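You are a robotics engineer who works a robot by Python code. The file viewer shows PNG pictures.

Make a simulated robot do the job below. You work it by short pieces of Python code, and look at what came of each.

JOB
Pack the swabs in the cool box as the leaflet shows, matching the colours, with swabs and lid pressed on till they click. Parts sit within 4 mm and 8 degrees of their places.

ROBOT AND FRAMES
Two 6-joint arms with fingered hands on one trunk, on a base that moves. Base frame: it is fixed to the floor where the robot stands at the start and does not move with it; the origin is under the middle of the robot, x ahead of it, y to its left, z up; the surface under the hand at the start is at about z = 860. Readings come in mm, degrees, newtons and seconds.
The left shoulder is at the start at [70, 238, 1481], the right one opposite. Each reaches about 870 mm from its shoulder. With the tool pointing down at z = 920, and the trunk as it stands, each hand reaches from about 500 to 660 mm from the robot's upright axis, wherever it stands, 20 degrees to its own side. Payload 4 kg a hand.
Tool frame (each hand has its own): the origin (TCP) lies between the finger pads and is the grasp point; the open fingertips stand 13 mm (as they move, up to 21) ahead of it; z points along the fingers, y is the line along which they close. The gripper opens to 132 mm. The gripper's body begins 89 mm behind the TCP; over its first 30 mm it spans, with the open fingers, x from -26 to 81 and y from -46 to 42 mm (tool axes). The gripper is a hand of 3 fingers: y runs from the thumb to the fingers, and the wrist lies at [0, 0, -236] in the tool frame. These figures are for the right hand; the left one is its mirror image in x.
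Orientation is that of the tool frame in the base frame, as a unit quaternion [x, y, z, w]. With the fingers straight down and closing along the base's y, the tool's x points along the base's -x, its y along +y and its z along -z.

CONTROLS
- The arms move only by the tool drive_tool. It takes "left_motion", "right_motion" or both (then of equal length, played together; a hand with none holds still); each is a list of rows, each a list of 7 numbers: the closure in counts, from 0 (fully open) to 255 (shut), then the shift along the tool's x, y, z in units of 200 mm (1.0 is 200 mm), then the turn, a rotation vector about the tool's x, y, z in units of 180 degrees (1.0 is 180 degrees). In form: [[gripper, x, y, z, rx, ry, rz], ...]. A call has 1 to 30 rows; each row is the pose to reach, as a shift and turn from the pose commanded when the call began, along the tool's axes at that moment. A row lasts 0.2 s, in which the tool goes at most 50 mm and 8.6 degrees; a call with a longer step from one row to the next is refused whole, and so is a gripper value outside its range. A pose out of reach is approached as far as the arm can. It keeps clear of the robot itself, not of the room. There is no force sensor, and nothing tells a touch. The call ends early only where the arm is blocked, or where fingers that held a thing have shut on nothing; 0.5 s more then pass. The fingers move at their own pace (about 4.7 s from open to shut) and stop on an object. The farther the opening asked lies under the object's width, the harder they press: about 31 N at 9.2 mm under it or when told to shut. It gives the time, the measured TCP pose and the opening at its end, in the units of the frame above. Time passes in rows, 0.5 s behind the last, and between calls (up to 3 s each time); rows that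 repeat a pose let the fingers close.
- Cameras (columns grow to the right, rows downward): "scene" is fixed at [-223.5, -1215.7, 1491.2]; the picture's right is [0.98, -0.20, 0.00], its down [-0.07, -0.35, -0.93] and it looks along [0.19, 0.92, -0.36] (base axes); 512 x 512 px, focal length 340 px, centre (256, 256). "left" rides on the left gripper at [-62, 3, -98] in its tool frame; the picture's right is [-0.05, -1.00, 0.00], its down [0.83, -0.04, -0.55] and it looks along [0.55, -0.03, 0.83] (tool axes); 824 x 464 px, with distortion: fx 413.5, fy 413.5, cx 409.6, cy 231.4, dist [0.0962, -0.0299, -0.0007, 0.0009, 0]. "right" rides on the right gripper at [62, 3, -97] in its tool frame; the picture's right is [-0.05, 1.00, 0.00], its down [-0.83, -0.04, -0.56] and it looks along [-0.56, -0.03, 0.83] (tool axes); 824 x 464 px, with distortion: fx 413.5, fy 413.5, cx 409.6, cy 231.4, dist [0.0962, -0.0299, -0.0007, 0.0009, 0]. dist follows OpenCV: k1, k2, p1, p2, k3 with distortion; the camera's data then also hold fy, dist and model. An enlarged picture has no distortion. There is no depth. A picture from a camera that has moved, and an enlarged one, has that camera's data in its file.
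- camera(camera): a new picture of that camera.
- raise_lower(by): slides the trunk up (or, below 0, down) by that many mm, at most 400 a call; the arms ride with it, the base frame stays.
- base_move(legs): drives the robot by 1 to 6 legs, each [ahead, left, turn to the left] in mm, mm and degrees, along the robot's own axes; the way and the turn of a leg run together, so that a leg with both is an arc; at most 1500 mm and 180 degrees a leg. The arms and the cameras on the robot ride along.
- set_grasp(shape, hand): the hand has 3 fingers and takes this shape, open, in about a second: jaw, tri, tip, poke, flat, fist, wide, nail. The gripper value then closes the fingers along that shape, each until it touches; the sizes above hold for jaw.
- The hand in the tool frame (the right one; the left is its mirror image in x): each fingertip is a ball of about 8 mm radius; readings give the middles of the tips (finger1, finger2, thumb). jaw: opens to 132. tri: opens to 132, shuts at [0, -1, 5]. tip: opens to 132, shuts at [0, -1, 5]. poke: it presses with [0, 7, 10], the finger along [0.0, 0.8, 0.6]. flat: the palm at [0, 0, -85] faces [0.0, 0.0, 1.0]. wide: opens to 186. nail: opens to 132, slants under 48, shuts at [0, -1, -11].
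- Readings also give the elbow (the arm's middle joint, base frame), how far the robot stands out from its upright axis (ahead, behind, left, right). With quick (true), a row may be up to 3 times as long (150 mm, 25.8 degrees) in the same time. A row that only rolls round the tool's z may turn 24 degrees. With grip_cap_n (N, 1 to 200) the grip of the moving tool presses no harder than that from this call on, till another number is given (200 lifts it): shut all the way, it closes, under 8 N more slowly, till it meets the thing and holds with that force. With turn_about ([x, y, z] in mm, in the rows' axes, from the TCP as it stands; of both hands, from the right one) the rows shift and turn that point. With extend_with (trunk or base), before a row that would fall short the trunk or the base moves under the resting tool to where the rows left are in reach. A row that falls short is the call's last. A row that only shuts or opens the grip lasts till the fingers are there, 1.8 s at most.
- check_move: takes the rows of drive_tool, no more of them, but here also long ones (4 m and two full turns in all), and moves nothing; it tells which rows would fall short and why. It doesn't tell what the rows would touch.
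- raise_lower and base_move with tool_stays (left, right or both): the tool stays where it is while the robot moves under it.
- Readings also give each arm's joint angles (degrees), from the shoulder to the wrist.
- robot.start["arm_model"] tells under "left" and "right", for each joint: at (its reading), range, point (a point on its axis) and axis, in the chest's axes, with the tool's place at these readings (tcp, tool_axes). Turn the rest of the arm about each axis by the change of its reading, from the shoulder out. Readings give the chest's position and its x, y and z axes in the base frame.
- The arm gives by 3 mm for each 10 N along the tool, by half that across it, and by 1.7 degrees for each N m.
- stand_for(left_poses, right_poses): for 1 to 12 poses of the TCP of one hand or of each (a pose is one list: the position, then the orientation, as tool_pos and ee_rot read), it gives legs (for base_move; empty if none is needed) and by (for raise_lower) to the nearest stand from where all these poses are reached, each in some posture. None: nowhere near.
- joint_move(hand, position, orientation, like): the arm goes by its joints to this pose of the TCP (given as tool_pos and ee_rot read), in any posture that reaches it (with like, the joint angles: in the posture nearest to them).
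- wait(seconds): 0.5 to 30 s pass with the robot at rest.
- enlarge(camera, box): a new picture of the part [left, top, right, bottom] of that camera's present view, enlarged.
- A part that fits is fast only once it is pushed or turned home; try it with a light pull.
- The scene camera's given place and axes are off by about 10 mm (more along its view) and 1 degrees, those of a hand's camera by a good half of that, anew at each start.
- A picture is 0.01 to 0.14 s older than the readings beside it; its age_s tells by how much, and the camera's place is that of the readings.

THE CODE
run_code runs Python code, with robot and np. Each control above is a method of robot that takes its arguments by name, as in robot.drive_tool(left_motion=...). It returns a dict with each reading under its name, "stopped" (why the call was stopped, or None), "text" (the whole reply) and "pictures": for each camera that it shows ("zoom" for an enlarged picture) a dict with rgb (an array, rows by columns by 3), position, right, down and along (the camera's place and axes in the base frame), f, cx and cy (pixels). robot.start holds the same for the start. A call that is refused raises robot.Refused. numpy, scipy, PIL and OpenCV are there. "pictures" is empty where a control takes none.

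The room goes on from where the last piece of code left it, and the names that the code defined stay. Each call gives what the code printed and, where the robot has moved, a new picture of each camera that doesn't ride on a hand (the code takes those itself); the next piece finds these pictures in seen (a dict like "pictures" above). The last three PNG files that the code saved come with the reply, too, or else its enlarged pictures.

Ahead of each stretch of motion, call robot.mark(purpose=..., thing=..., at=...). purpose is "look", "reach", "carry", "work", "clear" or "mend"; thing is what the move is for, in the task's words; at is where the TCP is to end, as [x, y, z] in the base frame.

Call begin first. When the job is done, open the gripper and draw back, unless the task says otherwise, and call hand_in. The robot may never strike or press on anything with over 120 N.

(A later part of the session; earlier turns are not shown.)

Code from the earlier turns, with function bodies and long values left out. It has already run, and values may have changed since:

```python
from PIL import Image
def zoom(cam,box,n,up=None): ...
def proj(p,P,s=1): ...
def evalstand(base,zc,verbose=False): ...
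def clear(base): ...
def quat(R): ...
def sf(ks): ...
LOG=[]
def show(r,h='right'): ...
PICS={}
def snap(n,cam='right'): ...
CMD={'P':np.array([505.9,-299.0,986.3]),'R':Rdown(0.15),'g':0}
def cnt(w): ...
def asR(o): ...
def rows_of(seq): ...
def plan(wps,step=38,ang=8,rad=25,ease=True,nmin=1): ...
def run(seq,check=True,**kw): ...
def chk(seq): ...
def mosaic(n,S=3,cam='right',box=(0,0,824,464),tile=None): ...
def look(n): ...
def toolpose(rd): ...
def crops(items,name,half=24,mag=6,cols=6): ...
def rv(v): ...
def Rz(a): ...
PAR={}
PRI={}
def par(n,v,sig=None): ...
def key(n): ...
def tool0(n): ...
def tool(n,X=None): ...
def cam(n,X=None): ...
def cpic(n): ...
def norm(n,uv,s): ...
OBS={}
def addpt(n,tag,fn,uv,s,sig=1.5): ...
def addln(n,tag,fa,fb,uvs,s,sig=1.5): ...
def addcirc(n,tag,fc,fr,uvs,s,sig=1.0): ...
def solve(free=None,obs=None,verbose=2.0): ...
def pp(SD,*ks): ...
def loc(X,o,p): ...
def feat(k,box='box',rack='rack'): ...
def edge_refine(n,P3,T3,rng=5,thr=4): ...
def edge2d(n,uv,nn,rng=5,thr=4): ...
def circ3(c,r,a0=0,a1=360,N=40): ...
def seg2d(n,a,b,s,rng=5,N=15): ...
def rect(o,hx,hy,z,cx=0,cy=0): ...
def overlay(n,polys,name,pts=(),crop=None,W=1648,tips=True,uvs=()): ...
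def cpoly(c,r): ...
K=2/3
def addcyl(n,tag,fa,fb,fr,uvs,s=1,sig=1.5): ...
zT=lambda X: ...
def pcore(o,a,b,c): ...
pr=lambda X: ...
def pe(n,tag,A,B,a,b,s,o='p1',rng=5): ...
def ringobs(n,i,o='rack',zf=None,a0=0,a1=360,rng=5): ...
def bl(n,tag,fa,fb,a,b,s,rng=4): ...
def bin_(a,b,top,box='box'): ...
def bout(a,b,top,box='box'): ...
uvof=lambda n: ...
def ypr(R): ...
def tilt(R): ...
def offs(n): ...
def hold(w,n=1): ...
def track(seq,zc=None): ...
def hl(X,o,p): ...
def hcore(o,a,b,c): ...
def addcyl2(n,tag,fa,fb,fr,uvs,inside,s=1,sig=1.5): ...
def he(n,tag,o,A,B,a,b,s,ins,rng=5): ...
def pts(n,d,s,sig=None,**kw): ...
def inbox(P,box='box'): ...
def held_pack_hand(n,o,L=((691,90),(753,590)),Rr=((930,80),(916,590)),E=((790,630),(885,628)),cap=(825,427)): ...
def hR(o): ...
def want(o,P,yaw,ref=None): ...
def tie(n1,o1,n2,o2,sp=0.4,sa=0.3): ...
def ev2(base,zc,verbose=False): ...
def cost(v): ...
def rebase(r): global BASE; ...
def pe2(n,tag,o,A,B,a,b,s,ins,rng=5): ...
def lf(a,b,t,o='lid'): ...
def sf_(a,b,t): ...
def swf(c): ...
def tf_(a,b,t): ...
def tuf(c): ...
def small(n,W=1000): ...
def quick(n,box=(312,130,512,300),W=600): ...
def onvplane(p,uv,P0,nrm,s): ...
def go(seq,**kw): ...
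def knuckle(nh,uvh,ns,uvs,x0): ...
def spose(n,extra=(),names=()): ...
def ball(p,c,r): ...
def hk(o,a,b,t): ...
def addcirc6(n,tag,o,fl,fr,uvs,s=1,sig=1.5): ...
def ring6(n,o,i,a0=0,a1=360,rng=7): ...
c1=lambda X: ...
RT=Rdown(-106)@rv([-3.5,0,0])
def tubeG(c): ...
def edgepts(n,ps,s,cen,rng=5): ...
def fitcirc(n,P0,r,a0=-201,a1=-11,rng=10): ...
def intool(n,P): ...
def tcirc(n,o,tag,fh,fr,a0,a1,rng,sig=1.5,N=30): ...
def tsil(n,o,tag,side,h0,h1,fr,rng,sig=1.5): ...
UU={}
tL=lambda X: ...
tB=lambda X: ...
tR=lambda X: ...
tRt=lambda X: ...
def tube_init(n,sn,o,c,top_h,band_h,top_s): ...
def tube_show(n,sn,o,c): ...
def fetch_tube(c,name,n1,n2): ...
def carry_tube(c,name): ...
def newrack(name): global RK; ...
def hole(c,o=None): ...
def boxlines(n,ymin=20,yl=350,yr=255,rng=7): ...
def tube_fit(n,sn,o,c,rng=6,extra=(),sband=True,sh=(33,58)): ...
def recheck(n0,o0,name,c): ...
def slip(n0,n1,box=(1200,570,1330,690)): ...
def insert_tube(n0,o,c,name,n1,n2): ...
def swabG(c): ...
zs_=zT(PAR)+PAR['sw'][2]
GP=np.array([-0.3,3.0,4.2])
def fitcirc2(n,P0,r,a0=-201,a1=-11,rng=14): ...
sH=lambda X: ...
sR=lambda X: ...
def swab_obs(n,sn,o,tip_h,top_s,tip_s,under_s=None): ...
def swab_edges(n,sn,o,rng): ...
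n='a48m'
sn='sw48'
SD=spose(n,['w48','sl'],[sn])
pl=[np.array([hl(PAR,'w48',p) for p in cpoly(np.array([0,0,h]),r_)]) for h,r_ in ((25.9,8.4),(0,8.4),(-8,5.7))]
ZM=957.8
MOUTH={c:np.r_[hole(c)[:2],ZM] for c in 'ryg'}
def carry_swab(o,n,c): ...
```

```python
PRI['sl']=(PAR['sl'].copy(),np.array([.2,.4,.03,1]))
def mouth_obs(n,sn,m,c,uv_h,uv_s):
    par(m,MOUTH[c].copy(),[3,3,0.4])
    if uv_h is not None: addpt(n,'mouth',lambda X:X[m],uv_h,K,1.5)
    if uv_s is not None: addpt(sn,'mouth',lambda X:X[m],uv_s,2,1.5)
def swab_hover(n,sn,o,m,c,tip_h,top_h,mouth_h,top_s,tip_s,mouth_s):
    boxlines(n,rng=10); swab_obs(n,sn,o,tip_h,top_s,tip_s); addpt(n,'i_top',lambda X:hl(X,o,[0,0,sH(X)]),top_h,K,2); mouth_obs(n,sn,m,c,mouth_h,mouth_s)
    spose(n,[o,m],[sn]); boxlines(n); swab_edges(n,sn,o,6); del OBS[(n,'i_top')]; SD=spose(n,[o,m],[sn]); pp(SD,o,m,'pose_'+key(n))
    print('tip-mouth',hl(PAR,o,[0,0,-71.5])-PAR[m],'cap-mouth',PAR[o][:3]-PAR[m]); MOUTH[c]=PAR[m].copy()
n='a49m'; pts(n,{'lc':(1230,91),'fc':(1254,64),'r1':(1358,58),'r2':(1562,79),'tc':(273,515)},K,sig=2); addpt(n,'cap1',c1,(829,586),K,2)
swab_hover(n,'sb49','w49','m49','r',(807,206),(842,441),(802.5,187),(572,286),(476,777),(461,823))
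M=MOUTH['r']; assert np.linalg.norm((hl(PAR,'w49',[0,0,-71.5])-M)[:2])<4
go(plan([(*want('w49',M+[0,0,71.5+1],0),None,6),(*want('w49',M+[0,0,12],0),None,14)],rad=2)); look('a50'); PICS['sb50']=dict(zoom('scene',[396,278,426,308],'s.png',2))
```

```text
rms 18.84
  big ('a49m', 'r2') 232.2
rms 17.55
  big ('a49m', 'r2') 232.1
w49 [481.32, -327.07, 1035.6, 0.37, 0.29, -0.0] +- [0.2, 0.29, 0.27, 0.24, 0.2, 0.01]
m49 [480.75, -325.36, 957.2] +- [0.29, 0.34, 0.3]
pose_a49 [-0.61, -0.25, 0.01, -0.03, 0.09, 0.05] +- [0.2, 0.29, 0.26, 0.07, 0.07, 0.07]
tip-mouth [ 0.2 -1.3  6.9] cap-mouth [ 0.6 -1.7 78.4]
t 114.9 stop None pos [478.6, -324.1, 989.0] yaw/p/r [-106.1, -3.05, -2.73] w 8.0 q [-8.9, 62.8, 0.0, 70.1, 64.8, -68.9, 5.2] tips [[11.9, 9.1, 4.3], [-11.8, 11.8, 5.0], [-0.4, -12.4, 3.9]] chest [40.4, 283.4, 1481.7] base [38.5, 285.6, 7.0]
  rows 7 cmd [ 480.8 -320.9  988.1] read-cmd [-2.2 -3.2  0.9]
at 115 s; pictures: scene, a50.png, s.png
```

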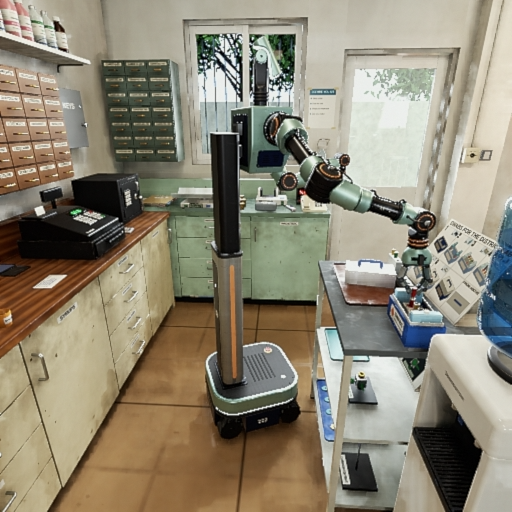

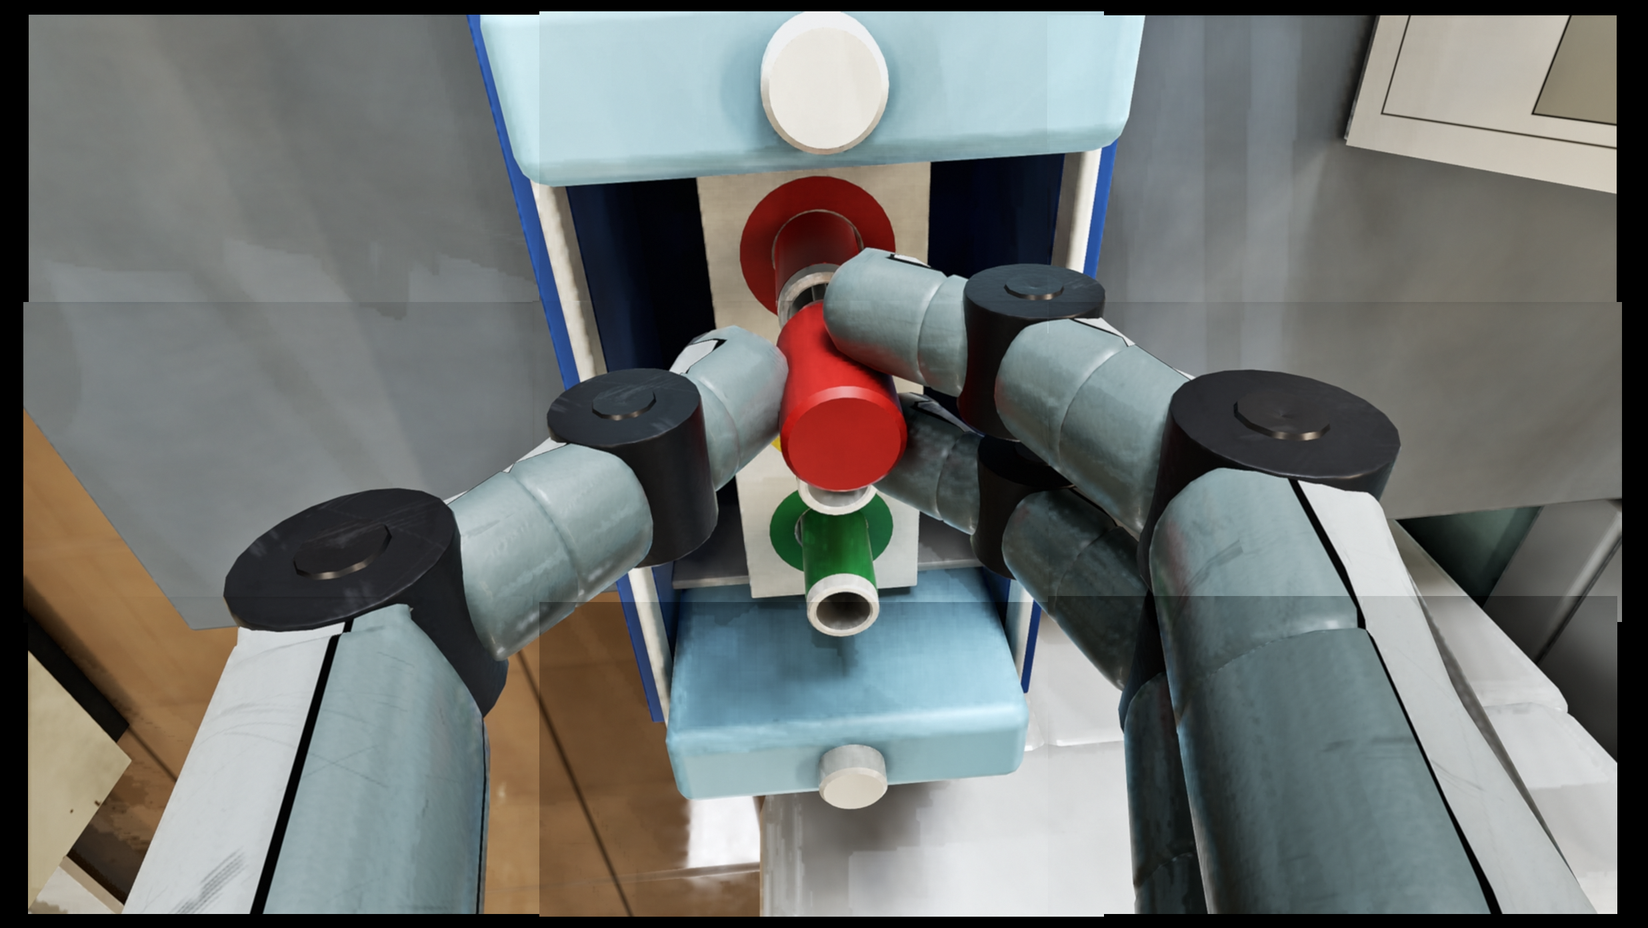

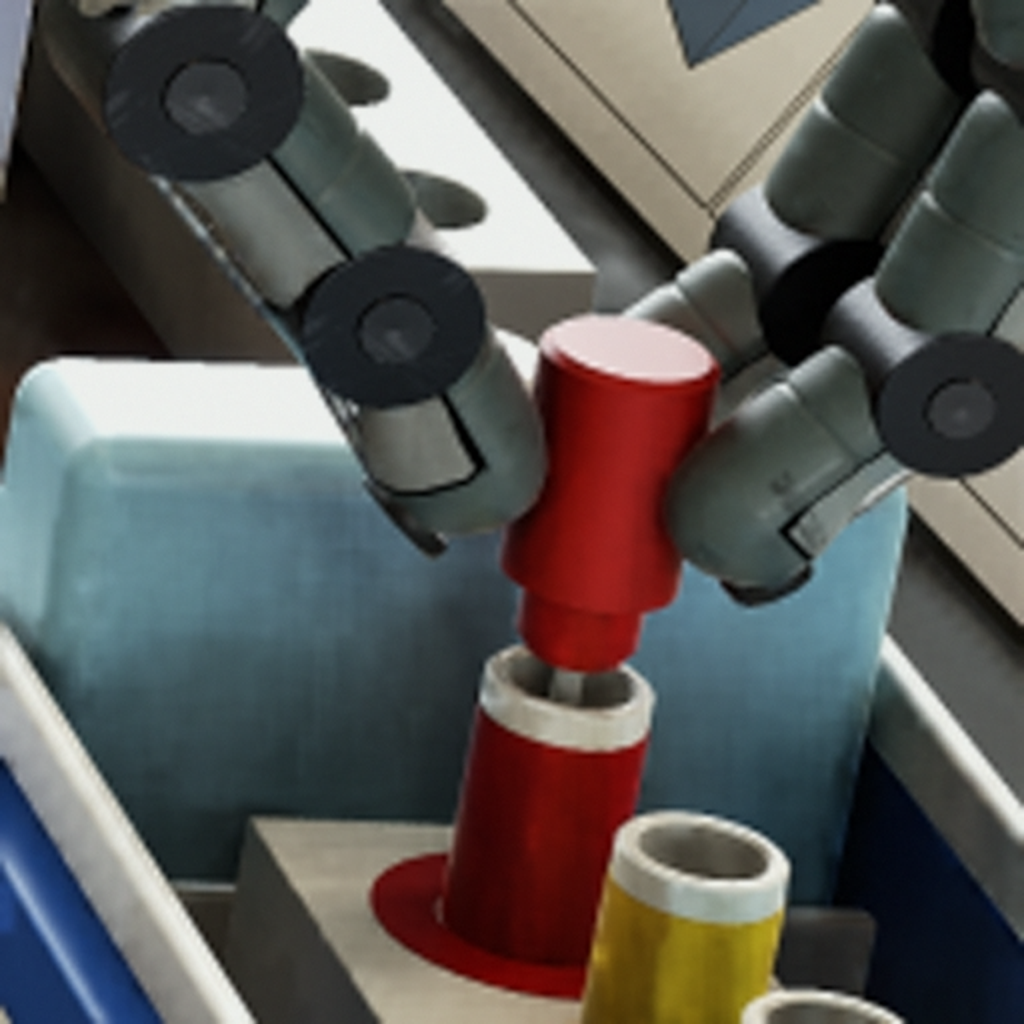

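```python
del OBS[('a49m','r2')]
def swab_near(n0,o0,n,sn,o,m,c,top_s,mouth_s):
    P0,R0_=tool(n0); P1,R1=tool(n); D=R1@R0_.T; ax=D@hR(o0)[:,2]
    par(o,np.r_[P1+D@(PAR[o0][:3]-P0),-np.degrees(ax[1]),np.degrees(ax[0]),0],[20,20,5,5,5,.01])
    def res(X,C):
        Pa,Ra=tool(n0,X); Pb,Rb=tool(n,X)
        return np.concatenate([(Ra.T@(hl(X,o0,[0,0,h])-Pa)-Rb.T@(hl(X,o,[0,0,h])-Pb))/s for h,s in ((-68,.7),(15,.2))])
    OBS[(n,'tie')]=res
    addpt(sn,'top',lambda X:hl(X,o,[0,0,sH(X)]),top_s,2,3); par(m,MOUTH[c].copy(),[1,1,0.3])
    if mouth_s is not None: addpt(sn,'mouth',lambda X:X[m],mouth_s,2,3)
    for rg in (10,6,4):
        boxlines(n,ymin=200 if c=='r' else 20,rng=rg); swab_edges(n,sn,o,6)
        if rg<10:
            u=edge_refine(n,*circ3(PAR[m]-[0,0,4.0],8.0,74-8,74+70,20),rng=rg+2); UU[(n,'rim')]=u; addcirc(n,'rim',lambda X:X[m]-[0,0,4.0],lambda X:8.0,u,1,2.5)
        SD=spose(n,[o,m],[sn])
    pp(SD,o,m,'pose_'+key(n)); print('plug end-mouth',hl(PAR,o,[0,0,-9])-PAR[m]); MOUTH[c]=PAR[m].copy()
    pl=[np.array([hl(PAR,o,p) for p in cpoly(np.array([0,0,h]),r_)]) for h,r_ in ((24.9,8.4),(0,8.4),(-8,5.7))]+[cpoly(PAR[m],7.9),cpoly(PAR[m],6.1),cpoly(PAR[m]-[0,0,4],8)]
    overlay(n,pl,'o1.png',crop=(1080,290,1400,770),W=560,tips=False,uvs=np.vstack([u for k,u in UU.items() if k[0]==n]))
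    uv=proj(cpic(sn),hl(PAR,o,[0,0,3]))[0].astype(int); x0=max(0,uv[0]-100); y0=int(np.clip(uv[1]-150,0,212))
    overlay(sn,pl,'o2.png',crop=(x0,y0,x0+200,y0+300),W=560)
    Image.fromarray(np.hstack([np.array(Image.open(f)) for f in ('o1.png','o2.png')])).save('o1.png'); import os; os.remove('o2.png')
n='a50m'; pts(n,{'lc':(1345,145),'fc':(1382,113),'r1':(1533,114),'tc':(192,629),'sh--':(652,721),'sh+-':(1030,692)},K,sig=2); addpt(n,'cap1',c1,(853,789),K,2)
swab_near('a49m','w49',n,'sb50','w50','m50','r',(629,349),(568,679))
```

```text
rms 0.44
  big ('a50m', 'top') 3.1
rms 0.41
  big ('a50m', 'top') 3.1
rms 0.41
  big ('a50m', 'top') 3.0
w50 [480.2, -326.19, 969.27, -0.03, 0.18, 0.0] +- [0.2, 0.27, 0.19, 0.47, 0.43, 0.01]
m50 [480.46, -325.98, 957.24] +- [0.25, 0.24, 0.22]
pose_a50 [-0.1, 0.43, -0.56, -0.02, 0.02, 0.01] +- [0.12, 0.22, 0.16, 0.07, 0.06, 0.06]
plug end-mouth [-0.3 -0.2  3. ]
at 115 s; pictures: o1.png
```

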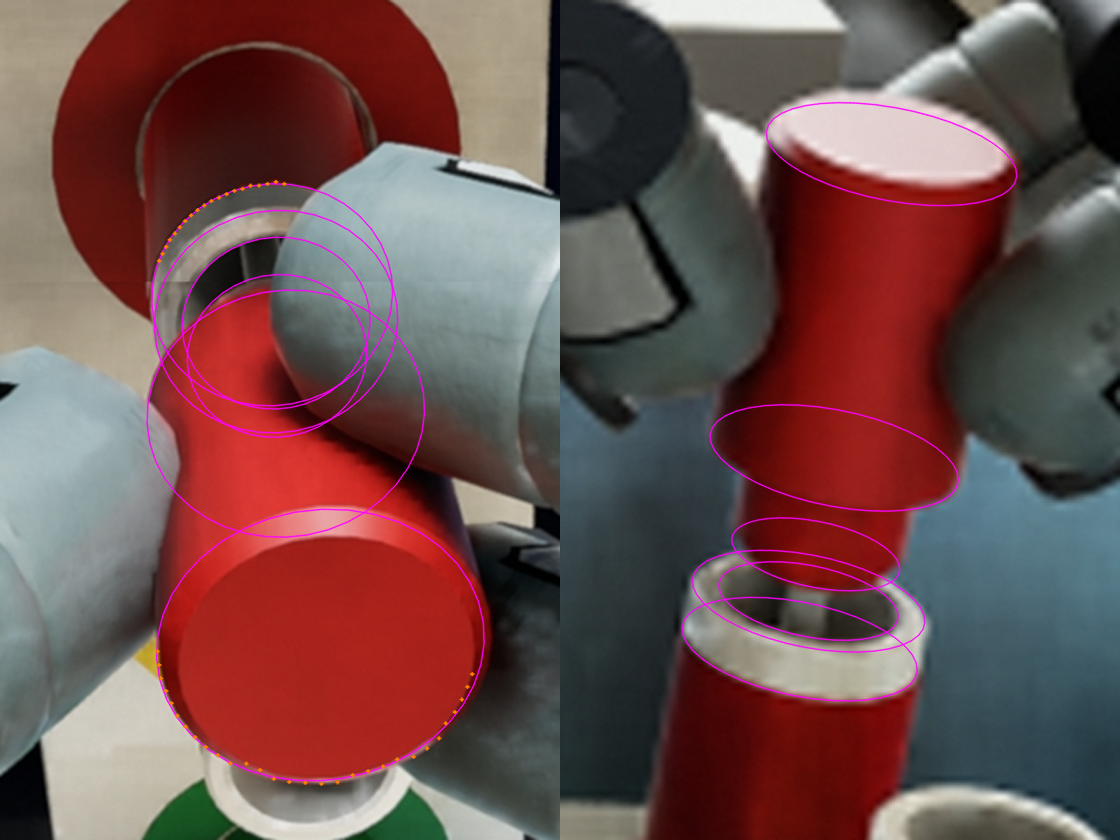

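```python
M=MOUTH['r']; d=M-PAR['w50'][:3]; PSEAT=CMD['P']+d
robot.mark(purpose='work',thing='red swab',at=(PSEAT+offs('a50')[0]).tolist())
run(plan([(PSEAT+[0,0,10],CMD['R'],None,3),(PSEAT+[0,0,-5],CMD['R'],None,3)],rad=0.5,ease=False)); look('a51'); small('a51',824); PICS['sb51']=dict(zoom('scene',[396,278,426,308],'s.png',2))
print(offs('a50'),offs('a51'),slip('a50m','a51m',(1190,600,1330,730)))
```

```text
t 116.5 stop None pos [478.2, -323.2, 975.6] yaw/p/r [-106.11, -3.21, -2.75] w 7.9 q [-6.5, 59.8, 0.0, 67.5, 61.9, -68.9, 3.4] tips [[11.8, 8.5, 5.5], [-11.8, 11.8, 5.0], [0.2, -11.9, 3.3]] chest [40.0, 285.4, 1481.5] base [38.5, 285.6, 6.9]
  rows 6 cmd [ 481.  -320.7  971.1] read-cmd [-2.8 -2.5  4.5]
(array([-2.8, -2.4,  0.1]), array([ 0.1, -0.1, -0.1])) (array([-3.2, -2.3,  4.1]), array([ 0. , -0.2, -0.1])) (np.int64(5), np.int64(6), 0.78)
at 117 s; pictures: scene, a51.png, s.png
```

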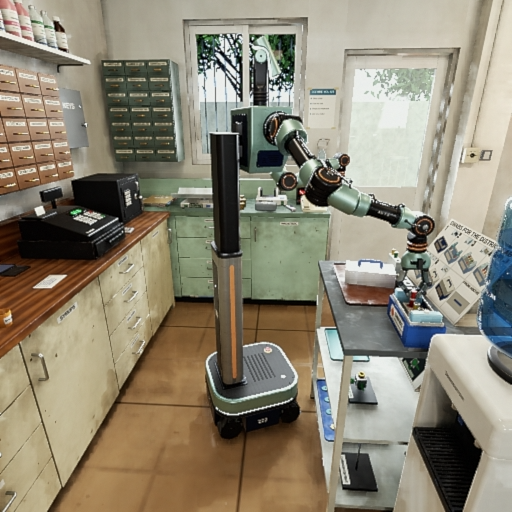

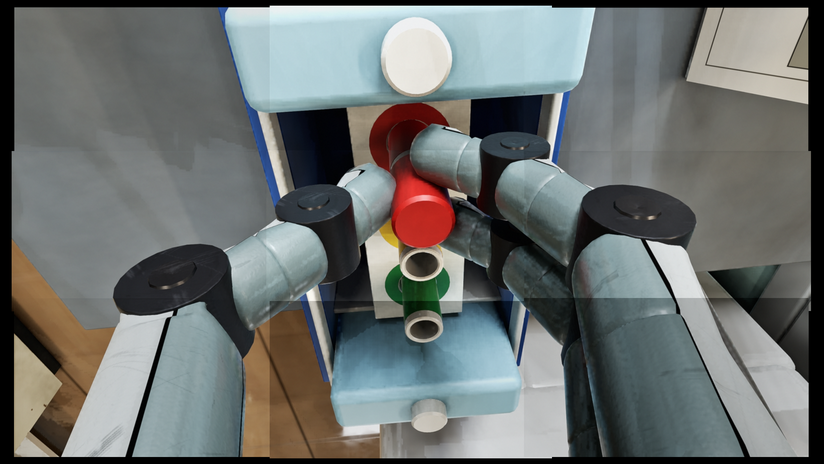

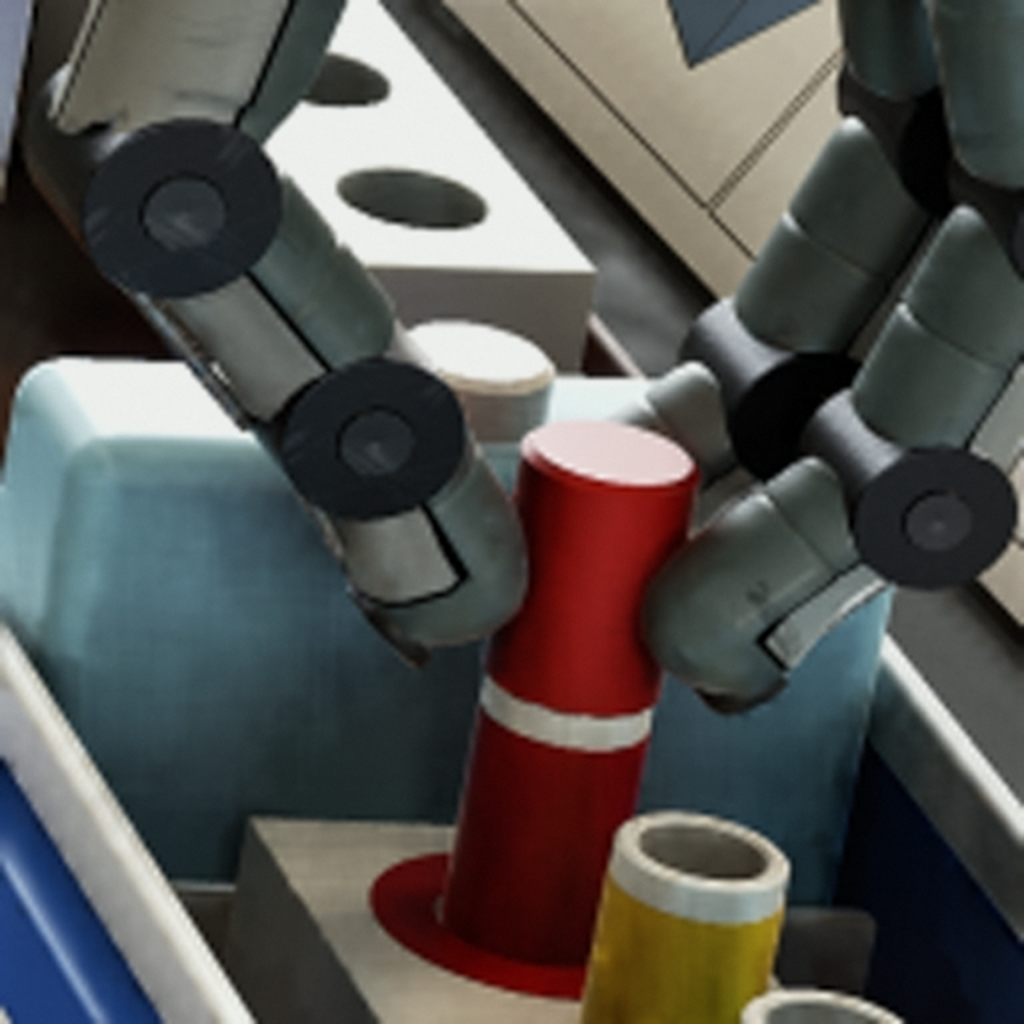

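```python
run(plan([(PSEAT+[0,0,5],CMD['R'],None,4)],ease=False)); look('a52'); small('a52',824); PICS['sb52']=dict(zoom('scene',[396,278,426,308],'s.png',2))
```

```text
t 117.5 stop None pos [479.6, -322.2, 982.6] yaw/p/r [-106.11, -3.28, -2.84] w 7.7 q [-8.0, 61.4, 0.0, 69.3, 63.4, -68.9, 4.7] tips [[12.7, 9.3, 4.5], [-11.9, 13.3, 5.2], [0.3, -12.6, 4.0]] chest [40.8, 282.3, 1480.2] base [38.5, 285.6, 7.0]
  rows 3 cmd [ 481.  -320.7  981.1] read-cmd [-1.4 -1.5  1.5]
at 117 s; pictures: scene, a52.png, s.png
```

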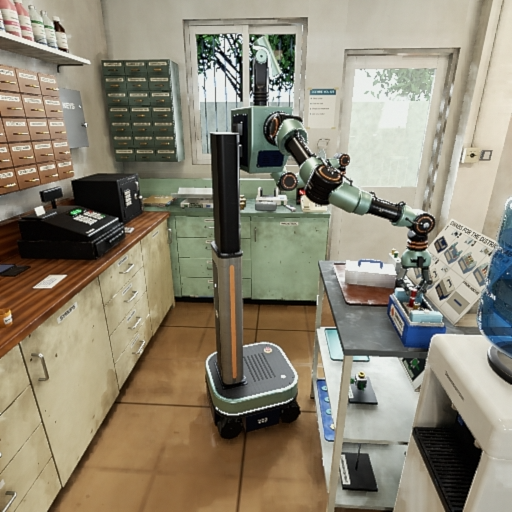

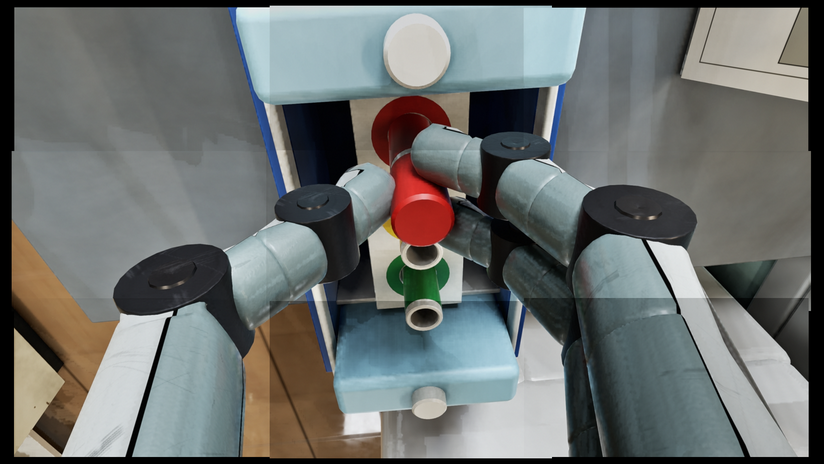

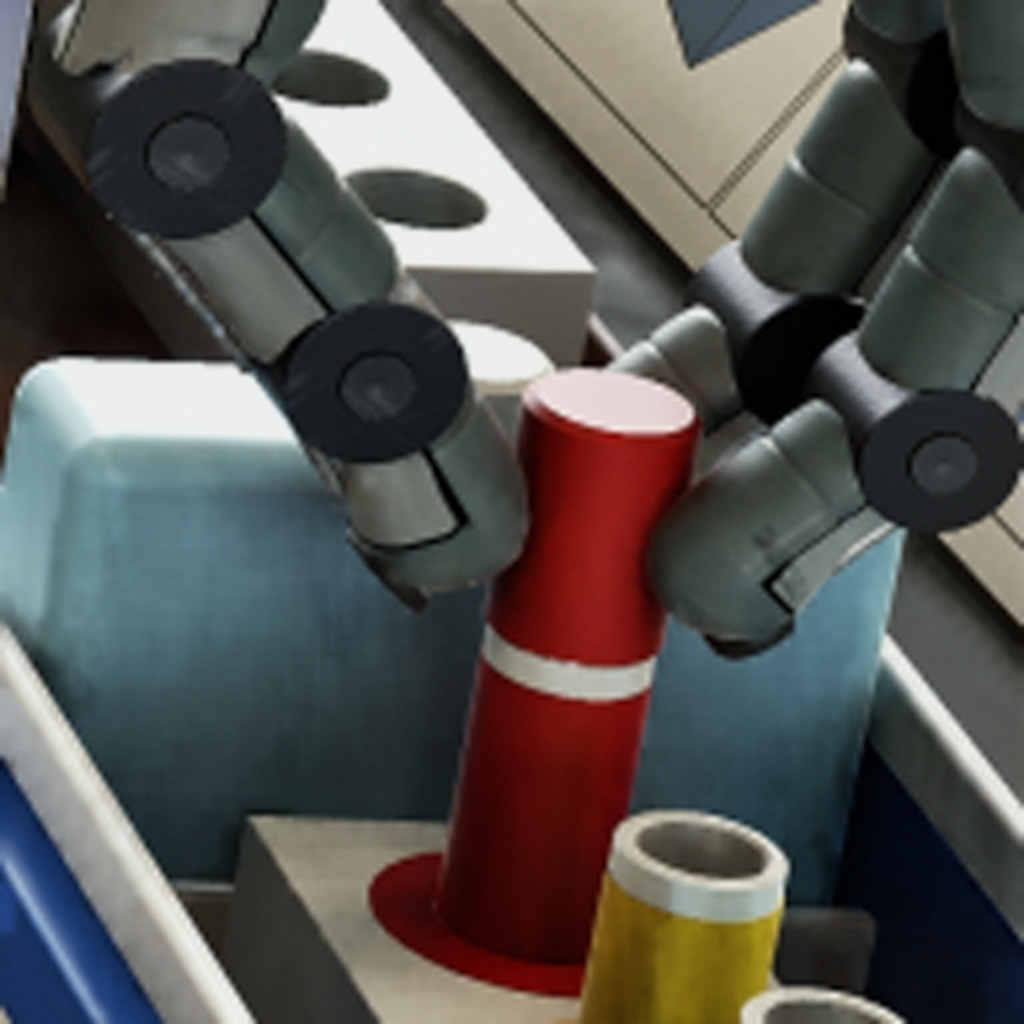

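```python
def finish_swab(name,tag):
    run(plan([(PSEAT+[0,0,-2],CMD['R'],None,4)],ease=False))
    robot.mark(purpose='clear',thing=name,at=(CMD['P']+[0,0,40]).tolist())
    run(hold(28)); look('a'+tag); small('a'+tag,824)
finish_swab('red swab','53')
def fetch_swab(c,name,n1,n2):
    G=swabG(c); robot.mark(purpose='reach',thing=name,at=G.tolist()); OS=np.array([-2.3,-3.0,0])
    seq=plan([(CMD['P']+[0,0,40],RT,34,20),(G-OS+[-10,-20,52],RT,34,46),(G-OS+[0,0,28],RT,34,20)],rad=14)
    go(seq); look(n1); small(n1,824)
    Pc,rr,e,m=fitcirc2(n1+'m',np.r_[PAR['sw'+c],zs_-1],8.4,rng=16); print(Pc,rr,e,m); assert e<0.15 and m>30 and abs(rr-8.4)<0.3
    o,_=offs(n1); G=Pc-[0,0,10]-RT@GP
    go(plan([(G-o+[0,0,15],RT,30,12),(G-o,RT,28,8)],rad=4)); look(n2); small(n2,824)
    Pc,rr,e,m=fitcirc2(n2+'m',Pc,8.4,rng=18); d=intool(n2+'m',Pc-[0,0,10]); print(Pc,rr,e,m,d); assert e<0.15 and m>30 and abs(rr-8.4)<0.3
    sh=(d-GP-[0.3,0,0])*0.7; sh[2]=0; assert np.linalg.norm(sh)<3
    P1=CMD['P']+CMD['R']@sh
    run([(P1,CMD['R'],cnt(21)),(P1,CMD['R'],cnt(0))],grip_cap_n=12)
fetch_swab('y','yellow swab','a54','a55'); look('a56'); small('a56',824); PICS['sb56']=dict(zoom('scene',[388,280,443,335],'s.png',1))
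```

```text
t 118.3 stop None pos [478.2, -323.0, 975.1] yaw/p/r [-106.11, -3.28, -2.84] w 7.7 q [-6.9, 60.2, 0.0, 68.0, 62.2, -68.9, 3.8] tips [[12.7, 9.3, 4.5], [-11.9, 13.3, 5.2], [0.3, -12.6, 4.0]] chest [40.4, 282.6, 1480.3] base [38.5, 285.6, 6.9]
  rows 2 cmd [ 481.  -320.7  974.1] read-cmd [-2.8 -2.3  1. ]
t 119.4 stop None pos [478.4, -321.9, 974.9] yaw/p/r [-106.11, -3.21, -2.75] w 28.6 q [-7.0, 60.1, 0.0, 68.0, 62.2, -68.9, 3.8] tips [[11.9, 21.4, 4.4], [-11.4, 22.2, 4.7], [0.1, -23.4, 3.3]] chest [40.8, 282.3, 1480.2] base [38.5, 285.6, 7.0]
  rows 1 cmd [ 481.  -320.7  974.1] read-cmd [-2.6 -1.2  0.8]
t 122.7 stop None pos [670.7, 100.0, 985.4] yaw/p/r [-106.13, -3.28, -1.12] w 34.2 q [33.9, 1.9, 0.0, 60.1, 0.0, -90.7, 22.1] tips [[13.0, 25.0, 4.6], [-11.7, 25.2, 5.1], [-0.2, -25.6, 4.2]] chest [40.8, 285.2, 1480.9] base [38.5, 285.6, 7.0]
  rows 14 cmd [671.9 101.1 985.4] read-cmd [-1.2 -1.1  0. ]
[673.8  98.5 963.4] 8.62 0.11 40
t 124.0 stop None pos [670.9, 99.6, 956.9] yaw/p/r [-106.13, -3.28, -1.12] w 28.3 q [34.4, 1.8, 0.0, 54.1, 0.0, -85.1, 22.1] tips [[12.6, 21.3, 4.6], [-12.1, 22.5, 5.0], [-0.1, -22.6, 3.4]] chest [40.9, 285.3, 1480.9] base [38.5, 285.6, 7.0]
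  rows 4 cmd [672.4 100.8 956.9] read-cmd [-1.5 -1.2  0. ]
[672.2  97.9 963.4] 8.0 0.03 38 [-0.8  2.8  3.4]
Traceback (most recent call last):
  File "code84", line 18, in <module>
    fetch_swab('y','yellow swab','a54','a55'); look('a56'); small('a56',824); PICS['sb56']=dict(zoom('scene',[388,280,443,335],'s.png',1))
    ~~~~~~~~~~^^^^^^^^^^^^^^^^^^^^^^^^^^^^^^^
  File "code84", line 14, in fetch_swab
    Pc,rr,e,m=fitcirc2(n2+'m',Pc,8.4,rng=18); d=intool(n2+'m',Pc-[0,0,10]); print(Pc,rr,e,m,d); assert e<0.15 and m>30 and abs(rr-8.4)<0.3
                                                                                                       ^^^^^^^^^^^^^^^^^^^^^^^^^^^^^^^^^^^
AssertionError
at 124 s; pictures: scene, a53.png, a54.png, a55.png
```

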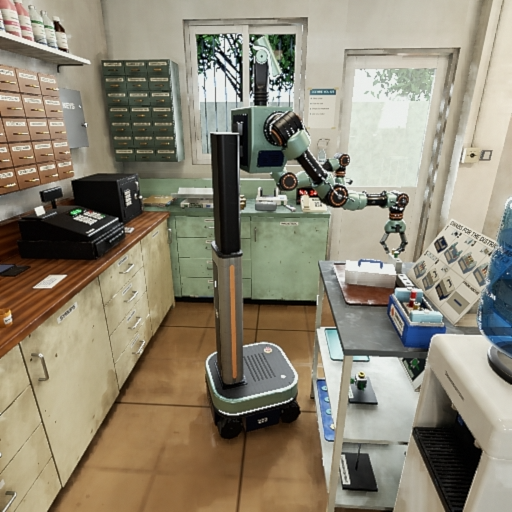

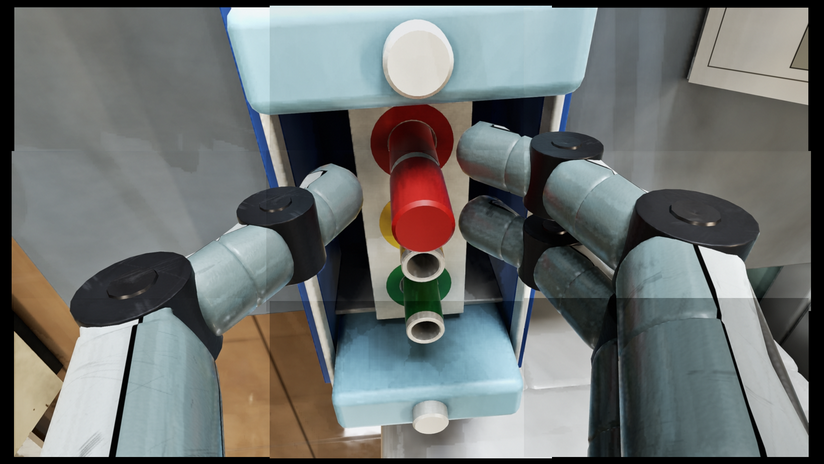

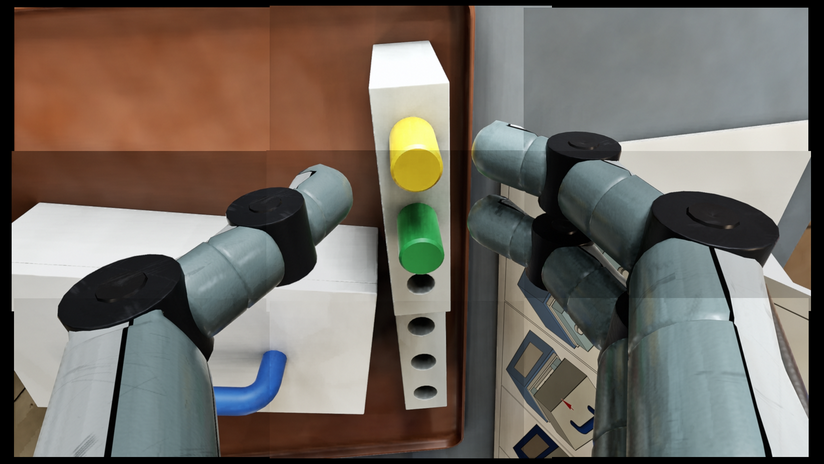

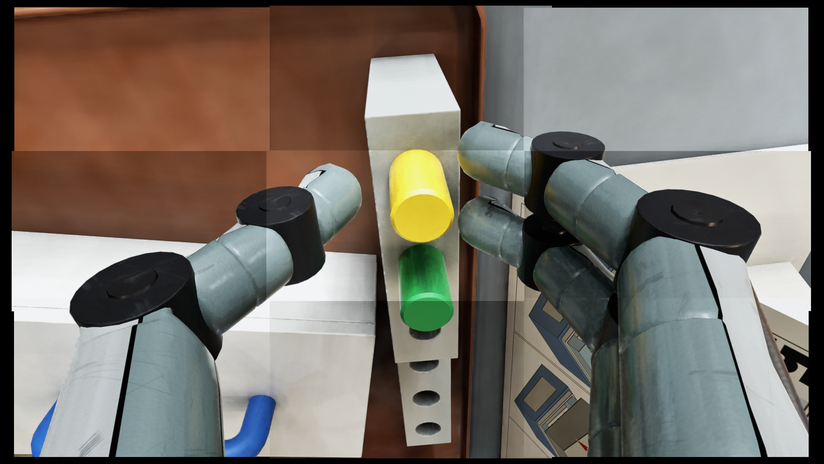

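```python
P1=CMD['P']+CMD['R']@[-0.2,0,0]
run([(P1,CMD['R'],cnt(21)),(P1,CMD['R'],cnt(0))],grip_cap_n=12); look('a56'); small('a56',824)
assert 4<LOG[-1]['right_width']<14
robot.mark(purpose='carry',thing='yellow swab',at=(hole('y')+[-3,1,49]).tolist())
def carry_swab2(c):
    OBx=np.array([-2.2,-1.8,0.4]); T=MOUTH[c]+[0,0,71.5+15+7]-RT@GP-OBx; P0=CMD['P'].copy(); yb_=inbox(MOUTH[c])[1]
    seq=plan([(P0+[0,0,14],RT,None,9),(P0+[0,0,100],RT,None,22),(loc(PAR,'box',[52,110,1066]),RT,None,44),(loc(PAR,'box',[38,yb_+22,1060]),RT,None,32),(T,RT,None,16)],rad=14)
    return go(seq)
carry_swab2('y'); look('a57'); PICS['sb57']=dict(zoom('scene',[391,257,446,312],'s.png',2))
```

```text
t 125.9 stop None pos [670.8, 99.7, 956.9] yaw/p/r [-106.13, -3.28, -1.12] w 7.0 q [34.4, 1.8, 0.0, 54.1, 0.0, -85.1, 22.1] tips [[11.9, 10.6, 4.9], [-11.9, 12.0, 4.9], [0.7, -10.8, 3.9]] chest [40.8, 285.4, 1480.9] base [38.5, 285.6, 7.0]
  rows 2 cmd [672.4 100.6 956.9] read-cmd [-1.6 -0.9  0. ]
t 131.3 stop None pos [467.9, -360.6, 1055.1] yaw/p/r [-106.13, -3.28, -1.12] w 7.0 q [-26.2, 83.2, 0.0, 71.2, 92.3, -59.5, 2.2] tips [[12.1, 10.1, 5.6], [-11.9, 12.0, 4.9], [0.7, -10.8, 3.9]] chest [39.2, 283.0, 1481.3] base [38.5, 285.6, 7.0]
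  rows 21 cmd [ 469.7 -359.  1054.9] read-cmd [-1.8 -1.6  0.2]
at 131 s; pictures: scene, a56.png, a57.png, s.png
```

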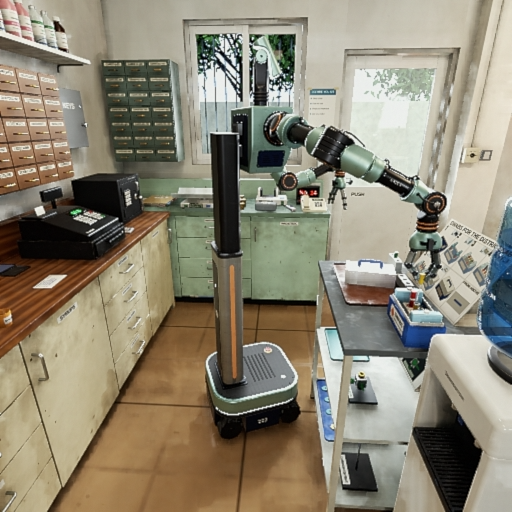

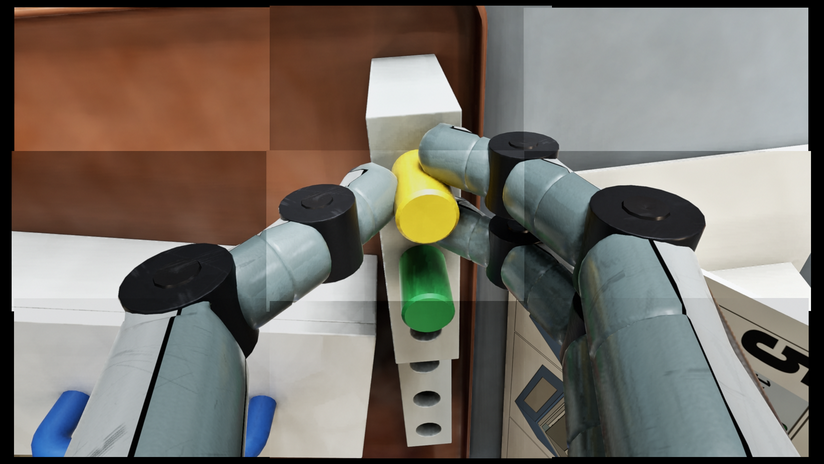

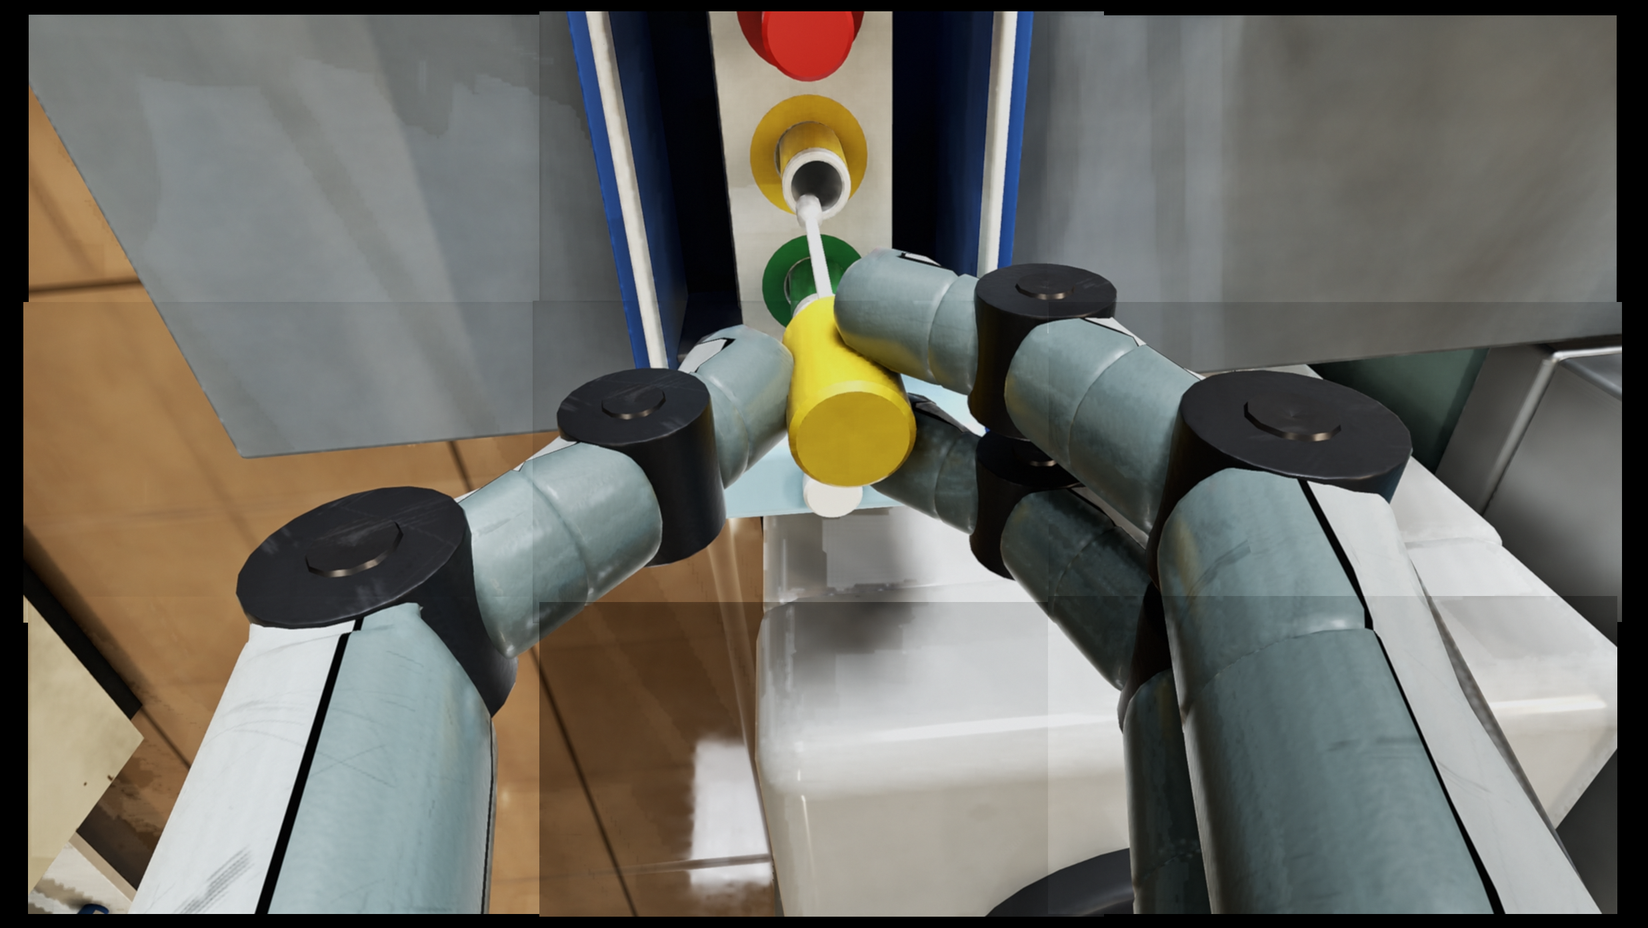

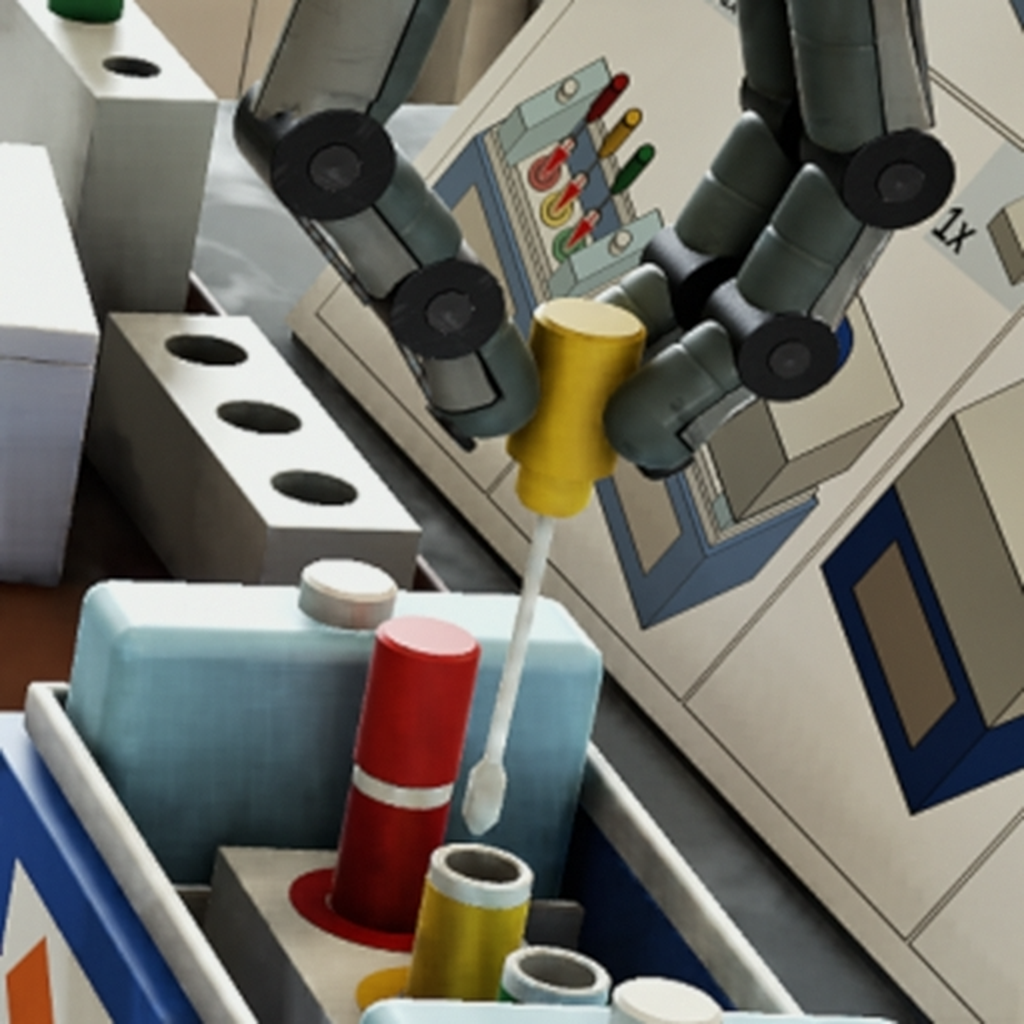

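```python
n='a57m'; pts(n,{'tc':(242,458)},K,sig=2); MOUTH['y'][2]=957.4; MOUTH['g'][2]=957.4
swab_hover(n,'sb57','w57','m57','y',(808,208),(852,437),(817,184),(589,317),(481,820),(481,864))
def swab_down(o,c):
    M=MOUTH[c]; tip=hl(PAR,o,[0,0,-71.5]); assert np.linalg.norm((tip-M)[:2])<6
    go(plan([(CMD['P']+(M+[0,0,1.5]-tip),CMD['R'],None,6),(*want(o,M+[0,0,12],0),None,13)],rad=2))
swab_down('w57','y'); look('a58'); PICS['sb58']=dict(zoom('scene',[400,283,430,313],'s.png',2))
```

```text
rms 0.27
rms 0.28
w57 [469.69, -362.39, 1035.87, 0.95, 0.74, 0.0] +- [0.22, 0.33, 0.3, 0.25, 0.2, 0.01]
m57 [471.93, -359.65, 957.18] +- [0.3, 0.38, 0.27]
pose_a57 [-0.76, 0.11, -0.5, 0.0, 0.02, -0.02] +- [0.22, 0.37, 0.31, 0.08, 0.07, 0.07]
tip-mouth [-3.2 -1.6  7.2] cap-mouth [-2.2 -2.7 78.7]
t 133.8 stop None pos [468.1, -358.5, 988.6] yaw/p/r [-106.26, -4.24, -1.83] w 7.0 q [-8.6, 64.2, 0.0, 63.0, 69.9, -66.1, -2.4] tips [[12.1, 10.1, 5.6], [-11.9, 12.0, 4.9], [0.6, -11.8, 4.7]] chest [39.1, 282.9, 1481.3] base [38.5, 285.6, 7.0]
  rows 7 cmd [ 471.7 -356.   988.2] read-cmd [-3.6 -2.5  0.4]
at 134 s; pictures: scene, a58.png, s.png
```

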